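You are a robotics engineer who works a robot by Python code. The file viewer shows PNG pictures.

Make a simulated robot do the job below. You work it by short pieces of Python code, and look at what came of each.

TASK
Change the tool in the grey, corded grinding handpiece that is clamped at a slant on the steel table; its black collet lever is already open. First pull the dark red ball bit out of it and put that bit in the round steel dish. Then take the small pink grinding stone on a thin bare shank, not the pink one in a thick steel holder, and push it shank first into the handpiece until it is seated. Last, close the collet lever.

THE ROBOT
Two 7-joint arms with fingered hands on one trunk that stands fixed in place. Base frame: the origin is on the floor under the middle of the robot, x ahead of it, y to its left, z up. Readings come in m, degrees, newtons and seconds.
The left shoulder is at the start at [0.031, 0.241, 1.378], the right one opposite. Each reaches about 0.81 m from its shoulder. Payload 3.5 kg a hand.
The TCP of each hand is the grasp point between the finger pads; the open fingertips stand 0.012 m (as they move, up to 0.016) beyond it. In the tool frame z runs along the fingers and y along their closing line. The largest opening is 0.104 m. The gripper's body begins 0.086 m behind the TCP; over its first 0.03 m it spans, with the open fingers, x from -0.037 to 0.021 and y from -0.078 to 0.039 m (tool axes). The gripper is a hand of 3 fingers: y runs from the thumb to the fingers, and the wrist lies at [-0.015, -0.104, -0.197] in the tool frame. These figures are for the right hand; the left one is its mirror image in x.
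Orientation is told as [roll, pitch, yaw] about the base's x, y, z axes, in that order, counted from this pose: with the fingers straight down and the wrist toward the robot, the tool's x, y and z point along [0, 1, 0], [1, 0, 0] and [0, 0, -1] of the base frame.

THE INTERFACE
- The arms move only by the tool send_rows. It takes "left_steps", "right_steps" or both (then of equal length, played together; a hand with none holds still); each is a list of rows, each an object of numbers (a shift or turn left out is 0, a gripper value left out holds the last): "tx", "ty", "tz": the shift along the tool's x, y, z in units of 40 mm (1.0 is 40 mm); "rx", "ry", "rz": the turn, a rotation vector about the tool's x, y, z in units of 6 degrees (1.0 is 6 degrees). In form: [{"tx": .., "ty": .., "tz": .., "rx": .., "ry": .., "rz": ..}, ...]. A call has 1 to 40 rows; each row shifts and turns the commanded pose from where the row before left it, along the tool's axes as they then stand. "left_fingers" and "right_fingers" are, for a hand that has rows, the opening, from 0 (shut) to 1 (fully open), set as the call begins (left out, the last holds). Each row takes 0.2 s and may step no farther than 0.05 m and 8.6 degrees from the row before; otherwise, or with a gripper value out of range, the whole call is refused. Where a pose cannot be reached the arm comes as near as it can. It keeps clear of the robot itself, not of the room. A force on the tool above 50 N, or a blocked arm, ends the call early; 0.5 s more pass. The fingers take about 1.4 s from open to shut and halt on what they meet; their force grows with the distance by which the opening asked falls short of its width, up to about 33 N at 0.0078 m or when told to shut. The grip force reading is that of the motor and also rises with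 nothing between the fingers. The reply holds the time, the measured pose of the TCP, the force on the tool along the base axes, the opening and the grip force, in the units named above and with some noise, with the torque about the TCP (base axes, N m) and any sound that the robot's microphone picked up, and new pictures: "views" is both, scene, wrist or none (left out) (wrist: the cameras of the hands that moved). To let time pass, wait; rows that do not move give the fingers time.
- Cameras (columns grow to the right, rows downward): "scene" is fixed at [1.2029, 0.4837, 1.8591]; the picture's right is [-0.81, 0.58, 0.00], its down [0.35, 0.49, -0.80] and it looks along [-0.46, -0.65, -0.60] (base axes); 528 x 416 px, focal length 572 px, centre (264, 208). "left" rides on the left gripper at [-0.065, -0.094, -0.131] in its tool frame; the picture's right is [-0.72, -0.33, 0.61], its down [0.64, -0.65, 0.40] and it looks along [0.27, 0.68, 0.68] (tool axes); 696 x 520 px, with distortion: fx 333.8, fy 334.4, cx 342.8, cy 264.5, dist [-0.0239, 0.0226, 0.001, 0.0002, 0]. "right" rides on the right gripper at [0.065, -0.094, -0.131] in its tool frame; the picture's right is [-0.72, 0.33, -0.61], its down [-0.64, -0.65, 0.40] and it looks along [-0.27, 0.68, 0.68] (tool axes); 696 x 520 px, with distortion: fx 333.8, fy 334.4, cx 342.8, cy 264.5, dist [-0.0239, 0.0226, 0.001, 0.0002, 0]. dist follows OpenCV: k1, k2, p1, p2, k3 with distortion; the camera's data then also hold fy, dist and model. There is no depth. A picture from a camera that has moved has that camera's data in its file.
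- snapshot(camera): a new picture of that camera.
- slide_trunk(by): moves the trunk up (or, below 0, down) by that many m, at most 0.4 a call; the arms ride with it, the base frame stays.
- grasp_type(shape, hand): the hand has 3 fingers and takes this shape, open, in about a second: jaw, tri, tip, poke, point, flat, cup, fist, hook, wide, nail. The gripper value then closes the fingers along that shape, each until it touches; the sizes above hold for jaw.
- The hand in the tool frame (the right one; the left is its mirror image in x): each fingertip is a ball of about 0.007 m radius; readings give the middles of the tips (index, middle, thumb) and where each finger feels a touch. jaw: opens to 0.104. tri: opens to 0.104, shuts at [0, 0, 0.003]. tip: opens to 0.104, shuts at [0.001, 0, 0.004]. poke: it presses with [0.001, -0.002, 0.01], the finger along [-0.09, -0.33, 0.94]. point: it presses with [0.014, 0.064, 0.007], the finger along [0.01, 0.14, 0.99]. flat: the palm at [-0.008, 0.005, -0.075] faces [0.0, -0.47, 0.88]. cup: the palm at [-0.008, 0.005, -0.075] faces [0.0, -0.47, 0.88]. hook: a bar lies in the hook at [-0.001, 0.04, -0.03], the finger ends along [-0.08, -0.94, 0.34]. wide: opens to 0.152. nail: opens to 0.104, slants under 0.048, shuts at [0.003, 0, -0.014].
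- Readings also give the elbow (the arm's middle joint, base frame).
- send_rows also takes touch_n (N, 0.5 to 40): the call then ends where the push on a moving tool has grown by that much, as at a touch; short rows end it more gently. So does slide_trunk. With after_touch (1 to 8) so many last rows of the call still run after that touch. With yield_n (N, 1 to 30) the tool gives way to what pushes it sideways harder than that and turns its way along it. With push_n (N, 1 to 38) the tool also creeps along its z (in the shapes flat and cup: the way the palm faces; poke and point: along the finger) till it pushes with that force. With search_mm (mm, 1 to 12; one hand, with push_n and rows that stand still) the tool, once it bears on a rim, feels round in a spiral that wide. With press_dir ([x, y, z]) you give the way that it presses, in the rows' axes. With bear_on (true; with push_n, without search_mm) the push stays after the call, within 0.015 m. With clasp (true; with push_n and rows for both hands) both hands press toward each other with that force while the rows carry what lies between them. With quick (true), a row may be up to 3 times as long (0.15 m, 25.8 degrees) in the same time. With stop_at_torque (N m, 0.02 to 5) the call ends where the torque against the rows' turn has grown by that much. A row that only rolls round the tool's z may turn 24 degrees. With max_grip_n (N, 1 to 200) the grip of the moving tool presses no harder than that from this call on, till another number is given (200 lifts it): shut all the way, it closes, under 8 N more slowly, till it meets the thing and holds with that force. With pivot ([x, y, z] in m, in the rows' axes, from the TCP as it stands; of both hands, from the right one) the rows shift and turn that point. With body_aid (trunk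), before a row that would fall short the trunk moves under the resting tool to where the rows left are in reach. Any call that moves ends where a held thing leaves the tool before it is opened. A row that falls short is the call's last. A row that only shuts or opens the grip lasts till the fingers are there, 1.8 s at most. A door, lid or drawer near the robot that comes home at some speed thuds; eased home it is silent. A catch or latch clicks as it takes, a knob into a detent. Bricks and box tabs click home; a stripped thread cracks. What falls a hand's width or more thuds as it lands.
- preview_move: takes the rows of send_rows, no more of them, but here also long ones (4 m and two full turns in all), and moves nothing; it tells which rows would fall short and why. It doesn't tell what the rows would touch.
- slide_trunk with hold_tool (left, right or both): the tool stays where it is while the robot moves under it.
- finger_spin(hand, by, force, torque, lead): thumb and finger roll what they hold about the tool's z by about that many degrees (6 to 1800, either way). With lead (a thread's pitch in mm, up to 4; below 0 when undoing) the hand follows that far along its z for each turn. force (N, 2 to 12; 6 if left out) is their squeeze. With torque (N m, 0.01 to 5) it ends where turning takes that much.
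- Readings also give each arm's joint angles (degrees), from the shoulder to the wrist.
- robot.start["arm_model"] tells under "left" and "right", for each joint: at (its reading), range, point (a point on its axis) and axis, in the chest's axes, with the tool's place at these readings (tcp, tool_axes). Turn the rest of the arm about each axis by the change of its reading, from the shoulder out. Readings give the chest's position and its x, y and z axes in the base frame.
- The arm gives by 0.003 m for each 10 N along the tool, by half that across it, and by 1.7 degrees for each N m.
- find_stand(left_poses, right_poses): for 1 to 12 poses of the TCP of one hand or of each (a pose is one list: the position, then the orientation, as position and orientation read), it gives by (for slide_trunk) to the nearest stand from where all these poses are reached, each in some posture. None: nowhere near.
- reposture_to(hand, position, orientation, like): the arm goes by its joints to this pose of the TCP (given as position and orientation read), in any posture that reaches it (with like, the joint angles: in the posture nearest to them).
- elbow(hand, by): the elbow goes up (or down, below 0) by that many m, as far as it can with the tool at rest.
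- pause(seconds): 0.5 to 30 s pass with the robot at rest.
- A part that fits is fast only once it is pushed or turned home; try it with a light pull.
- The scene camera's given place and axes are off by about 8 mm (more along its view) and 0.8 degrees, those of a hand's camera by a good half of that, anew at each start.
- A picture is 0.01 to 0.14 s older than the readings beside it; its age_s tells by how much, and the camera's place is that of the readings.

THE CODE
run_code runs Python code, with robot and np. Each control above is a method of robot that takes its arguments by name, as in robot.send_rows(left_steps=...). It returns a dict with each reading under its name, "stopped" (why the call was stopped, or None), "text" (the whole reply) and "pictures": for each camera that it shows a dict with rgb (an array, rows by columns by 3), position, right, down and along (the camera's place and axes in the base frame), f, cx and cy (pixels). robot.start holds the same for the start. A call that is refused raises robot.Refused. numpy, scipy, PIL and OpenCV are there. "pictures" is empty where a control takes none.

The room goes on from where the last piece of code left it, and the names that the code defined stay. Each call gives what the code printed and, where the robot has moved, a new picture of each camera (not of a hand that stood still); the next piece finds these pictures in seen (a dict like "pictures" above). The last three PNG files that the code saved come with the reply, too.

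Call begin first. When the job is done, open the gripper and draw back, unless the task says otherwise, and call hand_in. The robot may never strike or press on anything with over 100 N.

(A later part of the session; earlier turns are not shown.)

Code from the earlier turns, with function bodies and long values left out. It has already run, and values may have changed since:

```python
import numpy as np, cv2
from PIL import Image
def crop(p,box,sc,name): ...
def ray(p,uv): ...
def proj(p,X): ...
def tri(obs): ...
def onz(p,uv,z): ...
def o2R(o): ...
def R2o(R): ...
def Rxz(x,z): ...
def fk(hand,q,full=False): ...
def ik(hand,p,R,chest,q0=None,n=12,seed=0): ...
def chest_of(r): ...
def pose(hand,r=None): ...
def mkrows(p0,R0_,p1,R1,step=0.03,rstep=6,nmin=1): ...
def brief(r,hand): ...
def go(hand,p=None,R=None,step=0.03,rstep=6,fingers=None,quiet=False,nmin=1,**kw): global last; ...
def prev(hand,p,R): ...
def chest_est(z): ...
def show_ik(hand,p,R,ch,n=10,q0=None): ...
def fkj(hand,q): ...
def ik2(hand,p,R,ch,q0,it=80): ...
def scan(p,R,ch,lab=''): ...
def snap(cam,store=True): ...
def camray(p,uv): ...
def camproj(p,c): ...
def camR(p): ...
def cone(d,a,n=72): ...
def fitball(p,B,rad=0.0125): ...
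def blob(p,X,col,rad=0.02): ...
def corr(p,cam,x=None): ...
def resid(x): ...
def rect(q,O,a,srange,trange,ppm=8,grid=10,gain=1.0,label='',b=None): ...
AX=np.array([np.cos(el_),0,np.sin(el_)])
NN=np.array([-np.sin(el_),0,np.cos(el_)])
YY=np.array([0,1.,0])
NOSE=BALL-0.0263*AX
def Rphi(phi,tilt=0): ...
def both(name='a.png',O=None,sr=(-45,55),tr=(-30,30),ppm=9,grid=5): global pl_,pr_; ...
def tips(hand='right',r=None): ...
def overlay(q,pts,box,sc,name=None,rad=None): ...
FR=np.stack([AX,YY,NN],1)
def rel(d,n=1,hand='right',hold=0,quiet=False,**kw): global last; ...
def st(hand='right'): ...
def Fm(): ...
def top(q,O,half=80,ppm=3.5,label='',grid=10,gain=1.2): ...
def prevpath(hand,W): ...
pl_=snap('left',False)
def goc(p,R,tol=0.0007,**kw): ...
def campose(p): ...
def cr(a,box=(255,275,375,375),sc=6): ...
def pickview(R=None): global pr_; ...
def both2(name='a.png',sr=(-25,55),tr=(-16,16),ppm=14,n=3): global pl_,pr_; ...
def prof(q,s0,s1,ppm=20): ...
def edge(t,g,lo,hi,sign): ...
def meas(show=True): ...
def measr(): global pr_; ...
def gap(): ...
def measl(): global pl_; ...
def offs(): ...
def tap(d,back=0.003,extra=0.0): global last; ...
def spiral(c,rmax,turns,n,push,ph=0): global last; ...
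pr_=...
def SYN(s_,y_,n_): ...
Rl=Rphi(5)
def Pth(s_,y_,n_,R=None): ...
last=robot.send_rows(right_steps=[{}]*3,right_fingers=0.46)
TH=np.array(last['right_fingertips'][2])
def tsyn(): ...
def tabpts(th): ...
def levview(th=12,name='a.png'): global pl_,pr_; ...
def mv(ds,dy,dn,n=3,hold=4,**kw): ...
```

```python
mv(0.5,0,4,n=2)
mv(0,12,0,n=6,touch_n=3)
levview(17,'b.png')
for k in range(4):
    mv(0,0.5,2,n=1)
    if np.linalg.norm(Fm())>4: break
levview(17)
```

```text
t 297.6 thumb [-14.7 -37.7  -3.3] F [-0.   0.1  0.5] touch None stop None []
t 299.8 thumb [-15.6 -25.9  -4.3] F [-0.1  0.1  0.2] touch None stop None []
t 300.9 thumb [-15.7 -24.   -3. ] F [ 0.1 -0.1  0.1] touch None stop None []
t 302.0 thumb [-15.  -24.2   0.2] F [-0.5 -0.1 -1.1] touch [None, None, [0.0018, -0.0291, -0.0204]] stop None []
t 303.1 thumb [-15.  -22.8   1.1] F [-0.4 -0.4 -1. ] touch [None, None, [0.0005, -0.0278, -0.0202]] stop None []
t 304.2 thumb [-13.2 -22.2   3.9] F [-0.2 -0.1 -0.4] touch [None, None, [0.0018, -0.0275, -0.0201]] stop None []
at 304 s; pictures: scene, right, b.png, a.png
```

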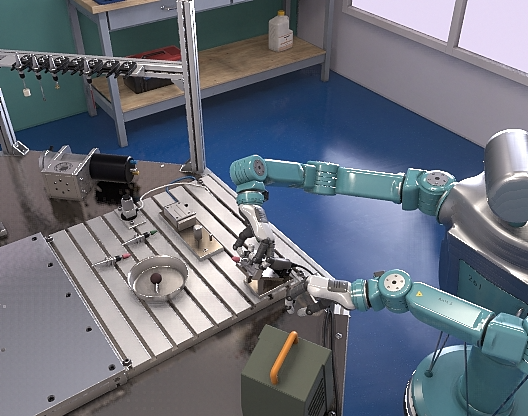

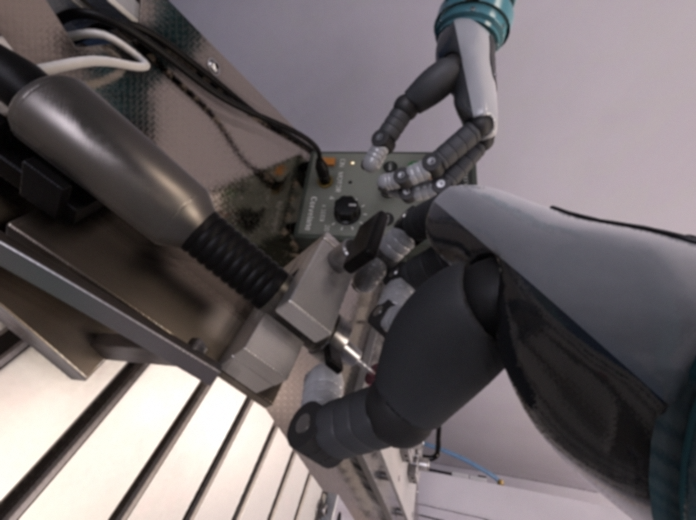

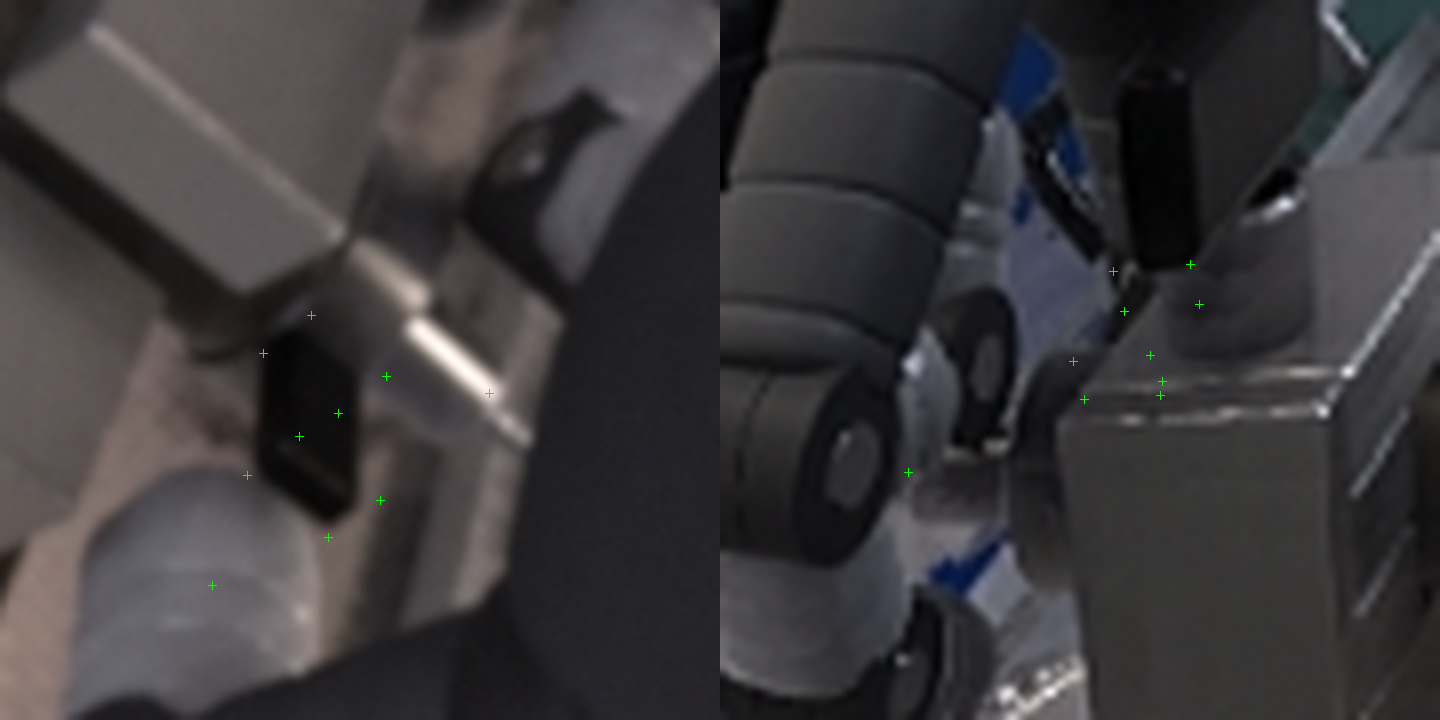

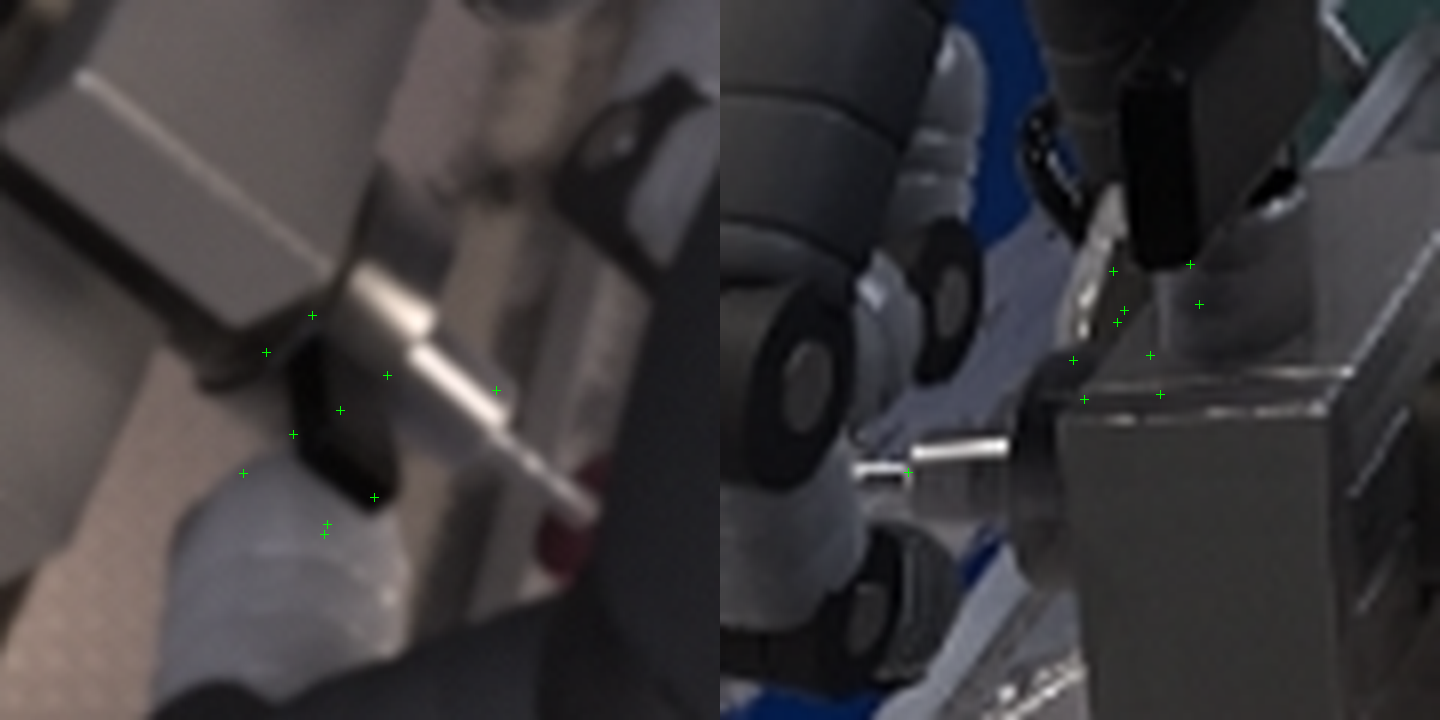

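```python
ang=9.;rad=22.3
def arcstep(da,dr=0,ds=0):
    global ang,rad
    a0,a1=np.radians(ang),np.radians(ang+da);r1=rad+dr
    mv(ds,-r1*np.cos(a1)+rad*np.cos(a0),r1*np.sin(a1)-rad*np.sin(a0),n=2);ang+=da;rad=r1
for k in range(6):
    arcstep(8,-0.2,-0.5 if k<3 else 0);print('  ang',ang)
    if np.linalg.norm(Fm())>3.5 or 'heard' in last['text']: break
levview(80)
```

```text
t 305.5 thumb [-14.9 -21.8   6.2] F [ 0.1 -0.3 -0.1] touch [None, None, [0.0014, -0.0259, -0.02]] stop None []
  ang 17.0
t 307.1 thumb [-15.9 -20.4   9.1] F [-0.1 -0.2 -0.2] touch None stop None []
  ang 25.0
t 308.3 thumb [-17.1 -18.9  11.8] F [-0.3 -0.5 -0.5] touch [None, None, [0.0002, -0.0253, -0.0174]] stop None []
  ang 33.0
t 309.6 thumb [-14.8 -16.1  12.1] F [-0.3 -0.5  0. ] touch None stop None []
  ang 41.0
t 310.9 thumb [-15.5 -15.3  15.2] F [ 0.1 -0.5 -0.3] touch [None, None, [0.0015, -0.0251, -0.0161]] stop None []
  ang 49.0
t 312.2 thumb [-16.  -13.1  16.2] F [-0.  -0.3 -0. ] touch None stop None []
  ang 57.0
at 312 s; pictures: scene, right, a.png
```

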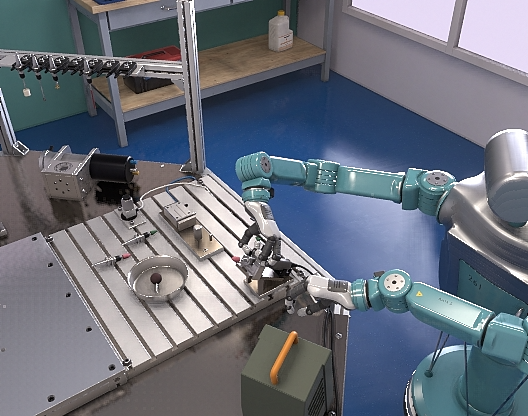

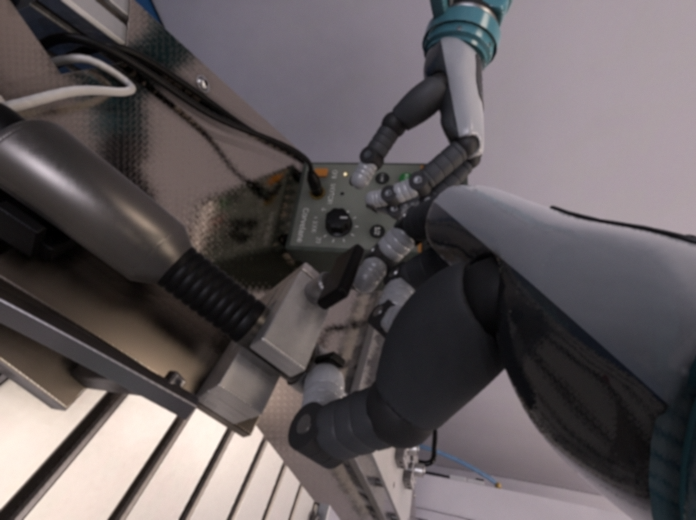

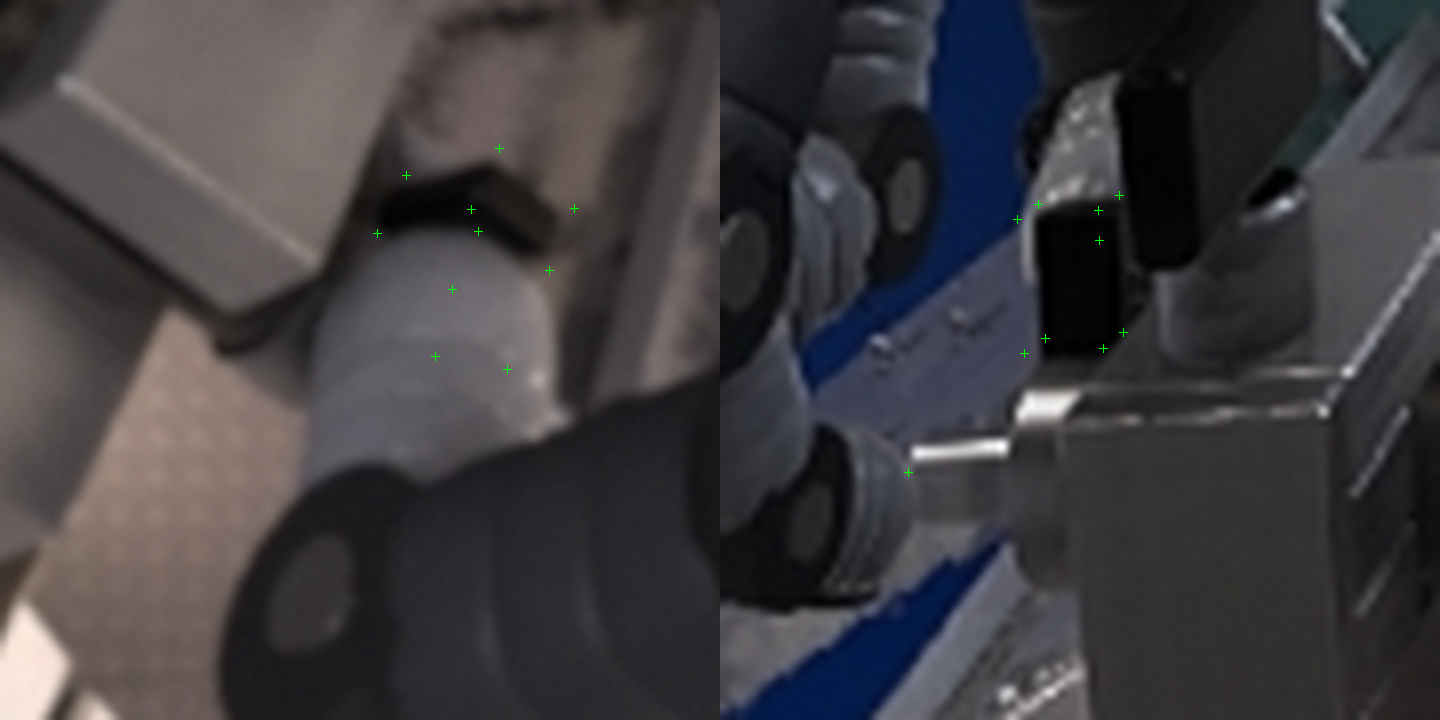

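```python
for k in range(9):
    arcstep(5,0.1 if k<3 else 0,0);print('  ang',ang)
    if np.linalg.norm(Fm())>3.5 or 'heard' in last['text']: break
levview(90)
```

```text
t 313.5 thumb [-15.2 -12.   18.1] F [0.1 0.  0.4] touch None stop None ['heard: click']
  ang 62.0
at 314 s; pictures: scene, a.png
```

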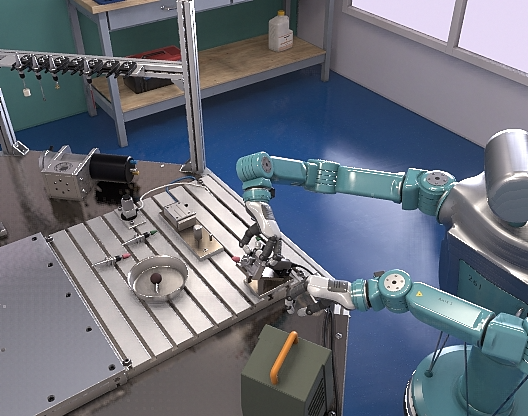

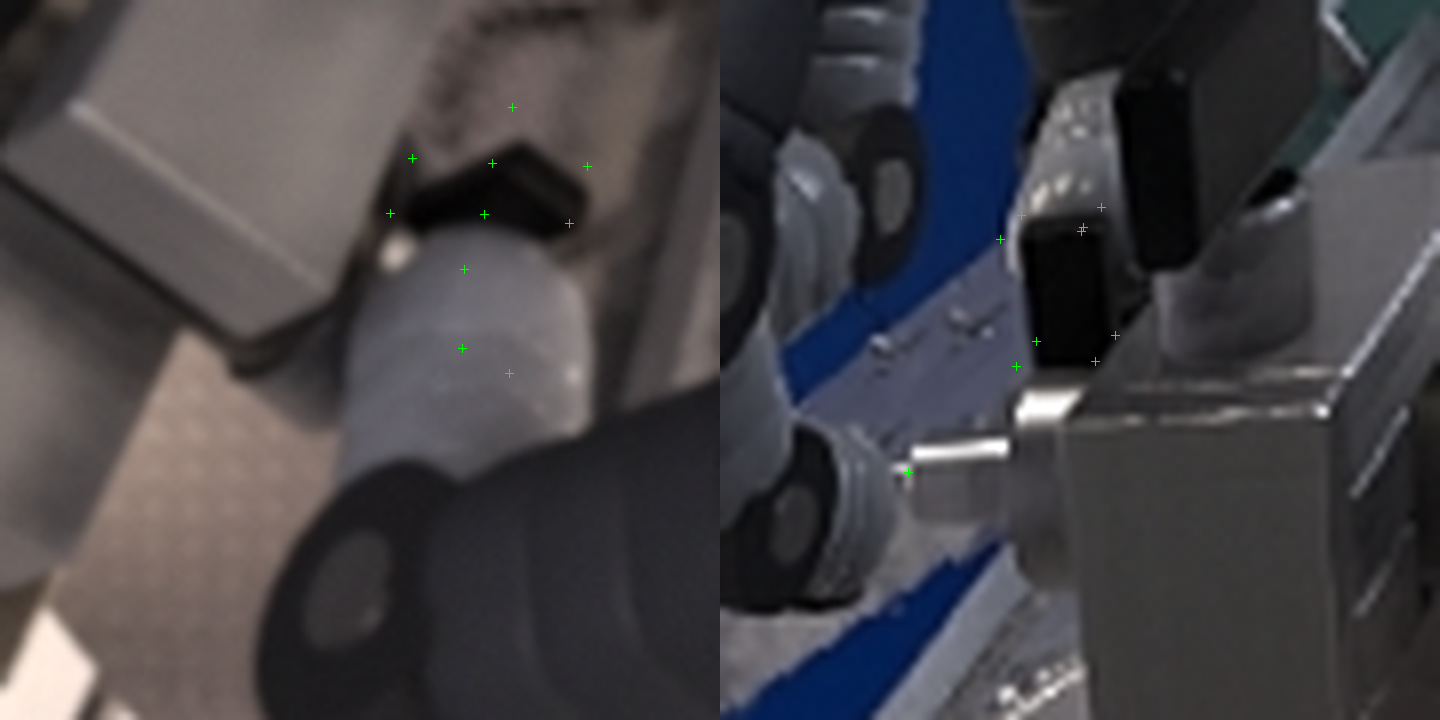

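```python
for k in range(6):
    arcstep(3.5,0,0);print('  ang',ang)
    if np.linalg.norm(Fm())>2.8: break
levview(90)
```

```text
t 314.8 thumb [-14.7  -9.3  17. ] F [ 0.2 -0.1  0.2] touch None stop None []
  ang 65.5
t 316.1 thumb [-14.5 -10.9  17.3] F [ 0.4 -0.2 -0.1] touch None stop None []
  ang 69.0
t 317.5 thumb [-16.   -7.8  18.3] F [-1.1 -2.2  0.2] touch [None, None, [0.0018, -0.025, -0.0138]] stop None []
  ang 72.5
t 318.8 thumb [-14.9  -7.4  18. ] F [-0.3 -3.8 -1.1] touch [None, None, [0.0009, -0.0257, -0.0141]] stop None []
  ang 76.0
at 319 s; pictures: scene, a.png
```

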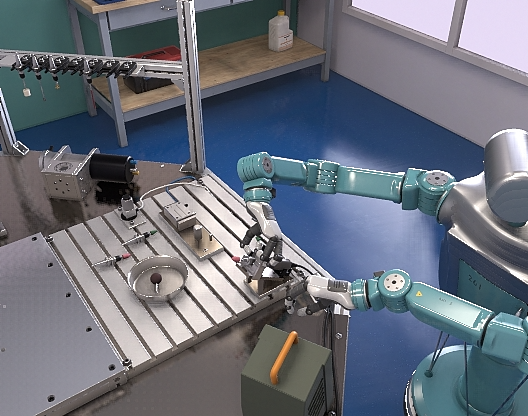

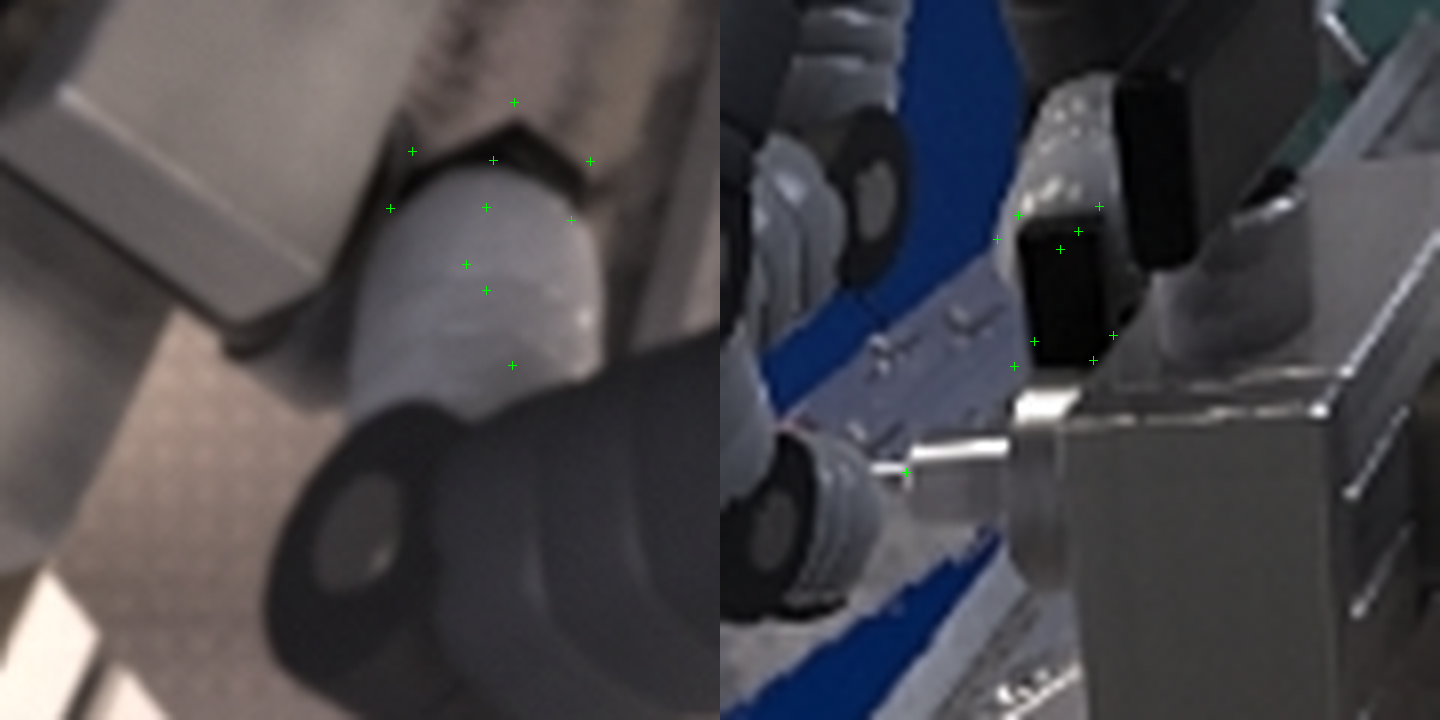

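```python
mv(0,-8,3,n=3,hold=1)
mv(8,-2,55,n=8,hold=1,touch_n=4)
go('right',SYN(25,10,70),Rphi(-25),step=0.012,rstep=4)
last=robot.grasp_type(shape='jaw',hand='right');print(last['right_opening'])
both2(sr=(-45,45),tr=(-32,20),ppm=10,n=2)
```

```text
t 319.9 thumb [-16.4 -13.8  23.3] F [-1.1 -0.6  0.6] touch None stop None []
t 322.6 thumb [ -7.7 -15.1  79.8] F [0.2 0.  0.1] touch None stop None []
t 324.7 right p [0.6568, -0.3438, 1.0306] o [-35.3, 20.5, 75.8] F [0.0, -1.0, 0.9] T [-0.01, -0.01, -0.02] op 0.0472 gf 0.0 stop None
   >> right joints allow a turn about the tool's z of: [130.0, -110.0]
   err mm [ 0.9095 -0.2342  0.1328] deg 0.34 q [120.4, 48.9, -59.2, 80.4, 84.1, -94.8, -62.4] elb [0.3509, -0.452, 1.0471]
0.1008
at 326 s; pictures: scene, right, a.png
```

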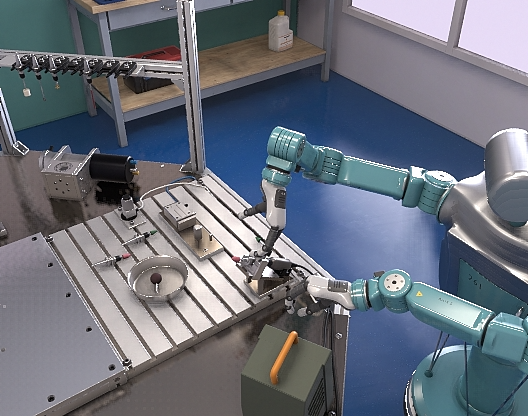

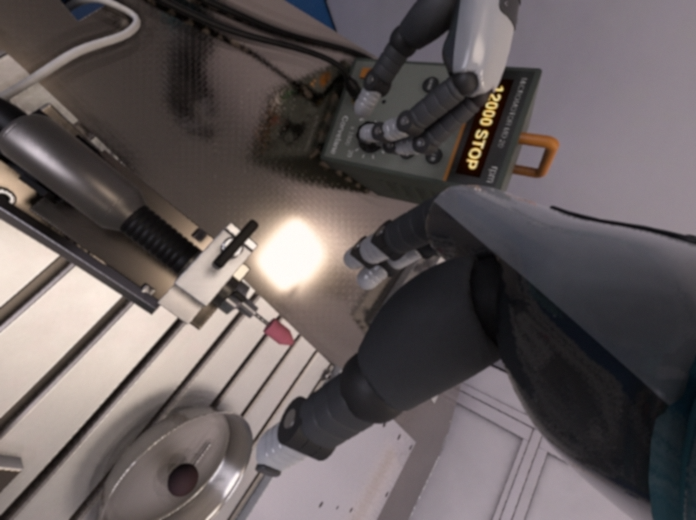

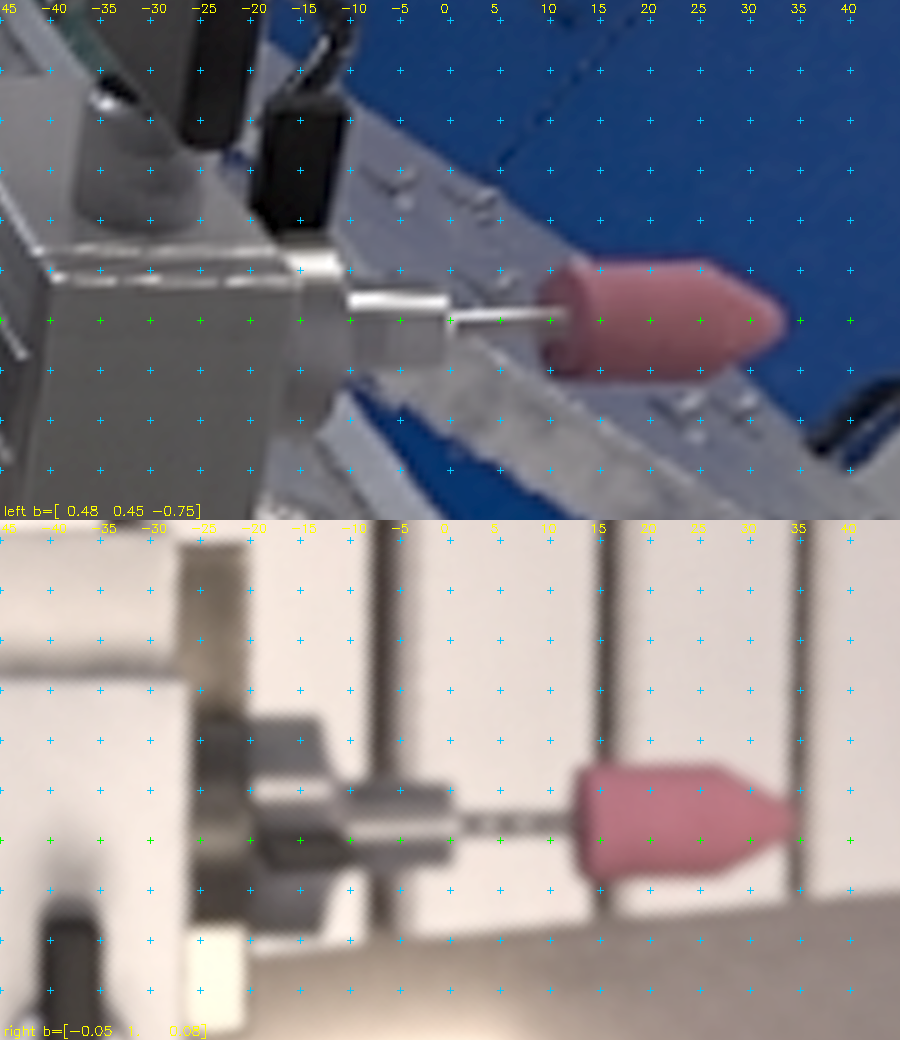

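```python
rel([-0.04,0.02,0.08],n=8,hand='left',quiet=True);print(last['stopped'],last['left_position'])
go('left',[0.56,-0.09,1.11],[0,-30,-50],step=0.02,fingers=1.0)
go('right',[0.63,-0.41,1.09],o2R([-15,-10,50]),step=0.02,rstep=4)
go('right',[0.60,-0.46,1.11],[0,-22,25],step=0.02,rstep=4,fingers=1.0)
last=robot.pause(seconds=2)
p=snap('scene',False);crop(p,(70,160,350,340),4,'a.png')
p=snap('left',False);crop(p,(410,170,696,350),4,'b.png')
```

```text
None [0.6138, -0.1491, 1.021]
t 329.3 left p [0.5613, -0.0896, 1.1102] o [0.1, -30.2, -50.0] F [0.4, 0.3, -0.1] T [0.01, 0.02, 0.01] op 0.0962 gf 0.0 stop None
   >> left joints allow a turn about the tool's z of: [100.0, -130.0]
   err mm [1.3 0.4 0.2] deg 0.22 q [149.3, 22.3, -93.7, 98.4, 86.3, -39.0, 45.6] elb [0.3674, 0.3296, 1.1834]
t 332.2 right p [0.628, -0.4098, 1.091] o [-14.8, -10.0, 49.9] F [0.0, 1.0, 0.1] T [-0.01, 0.01, 0.01] op 0.1037 gf 0.1 stop None
   >> right joints allow a turn about the tool's z of: [180.0, -30.0]
   err mm [-2.   0.2  1. ] deg 0.21 q [122.2, 55.1, -48.5, 64.8, 93.0, -94.2, -39.1] elb [0.3235, -0.4754, 1.0548]
t 334.1 right p [0.6021, -0.4609, 1.1091] o [-0.6, -22.0, 25.3] F [0.1, -0.2, -0.2] T [0.01, 0.02, 0.02] op 0.1037 gf 0.0 stop None
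   >> right joints allow a turn about the tool's z of: [150.0, -40.0]
   err mm [ 2.1 -0.9 -0.9] deg 0.56 q [117.2, 66.8, -43.7, 71.8, 94.7, -85.5, -17.4] elb [0.2705, -0.5099, 1.0405]
at 337 s; pictures: scene, right, left, a.png, b.png
```

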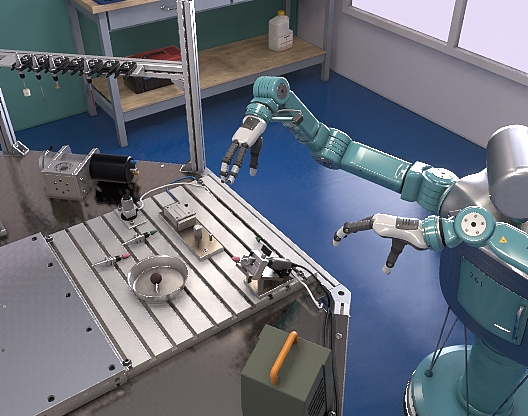

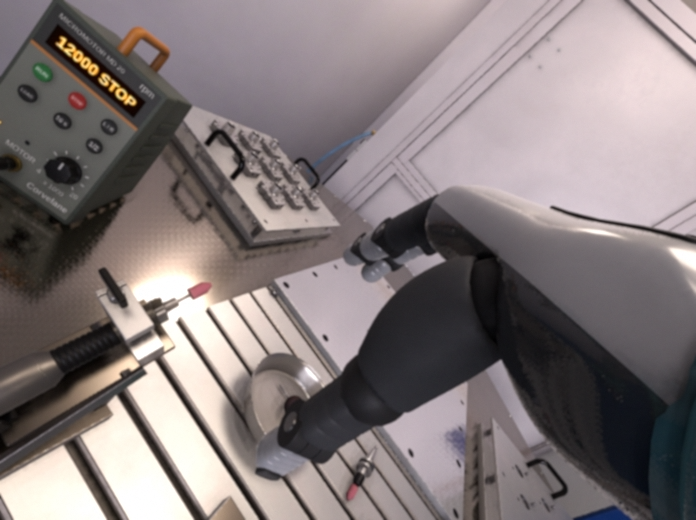

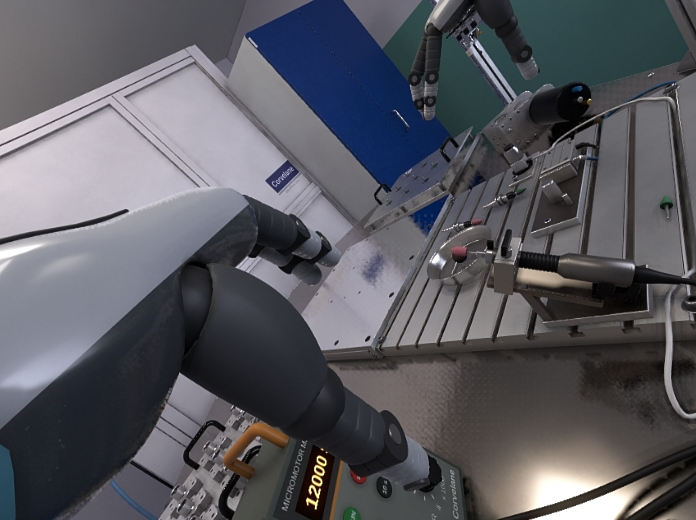

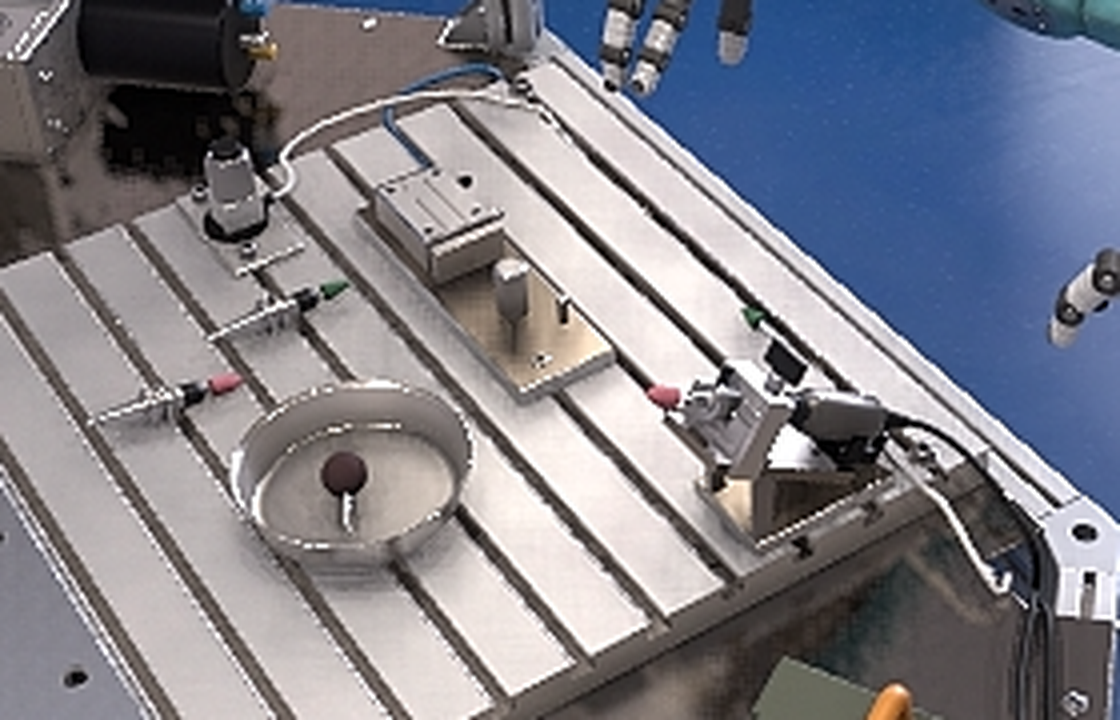

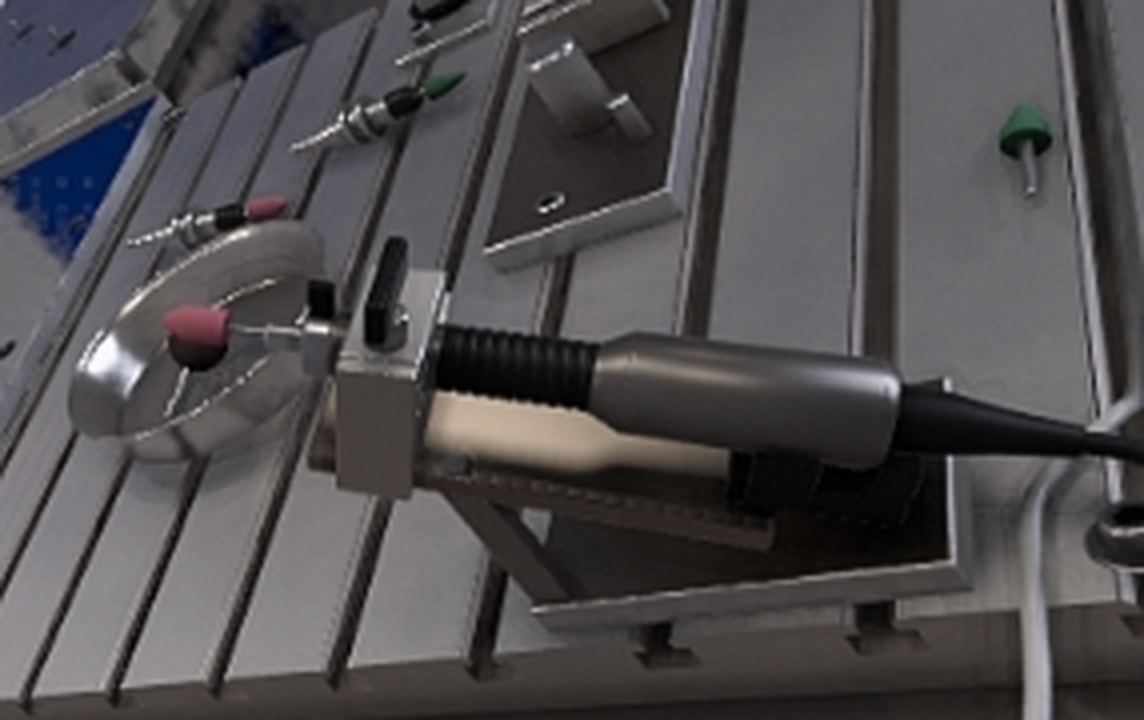

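Request:
hand_in()

```text
Handed in.
```

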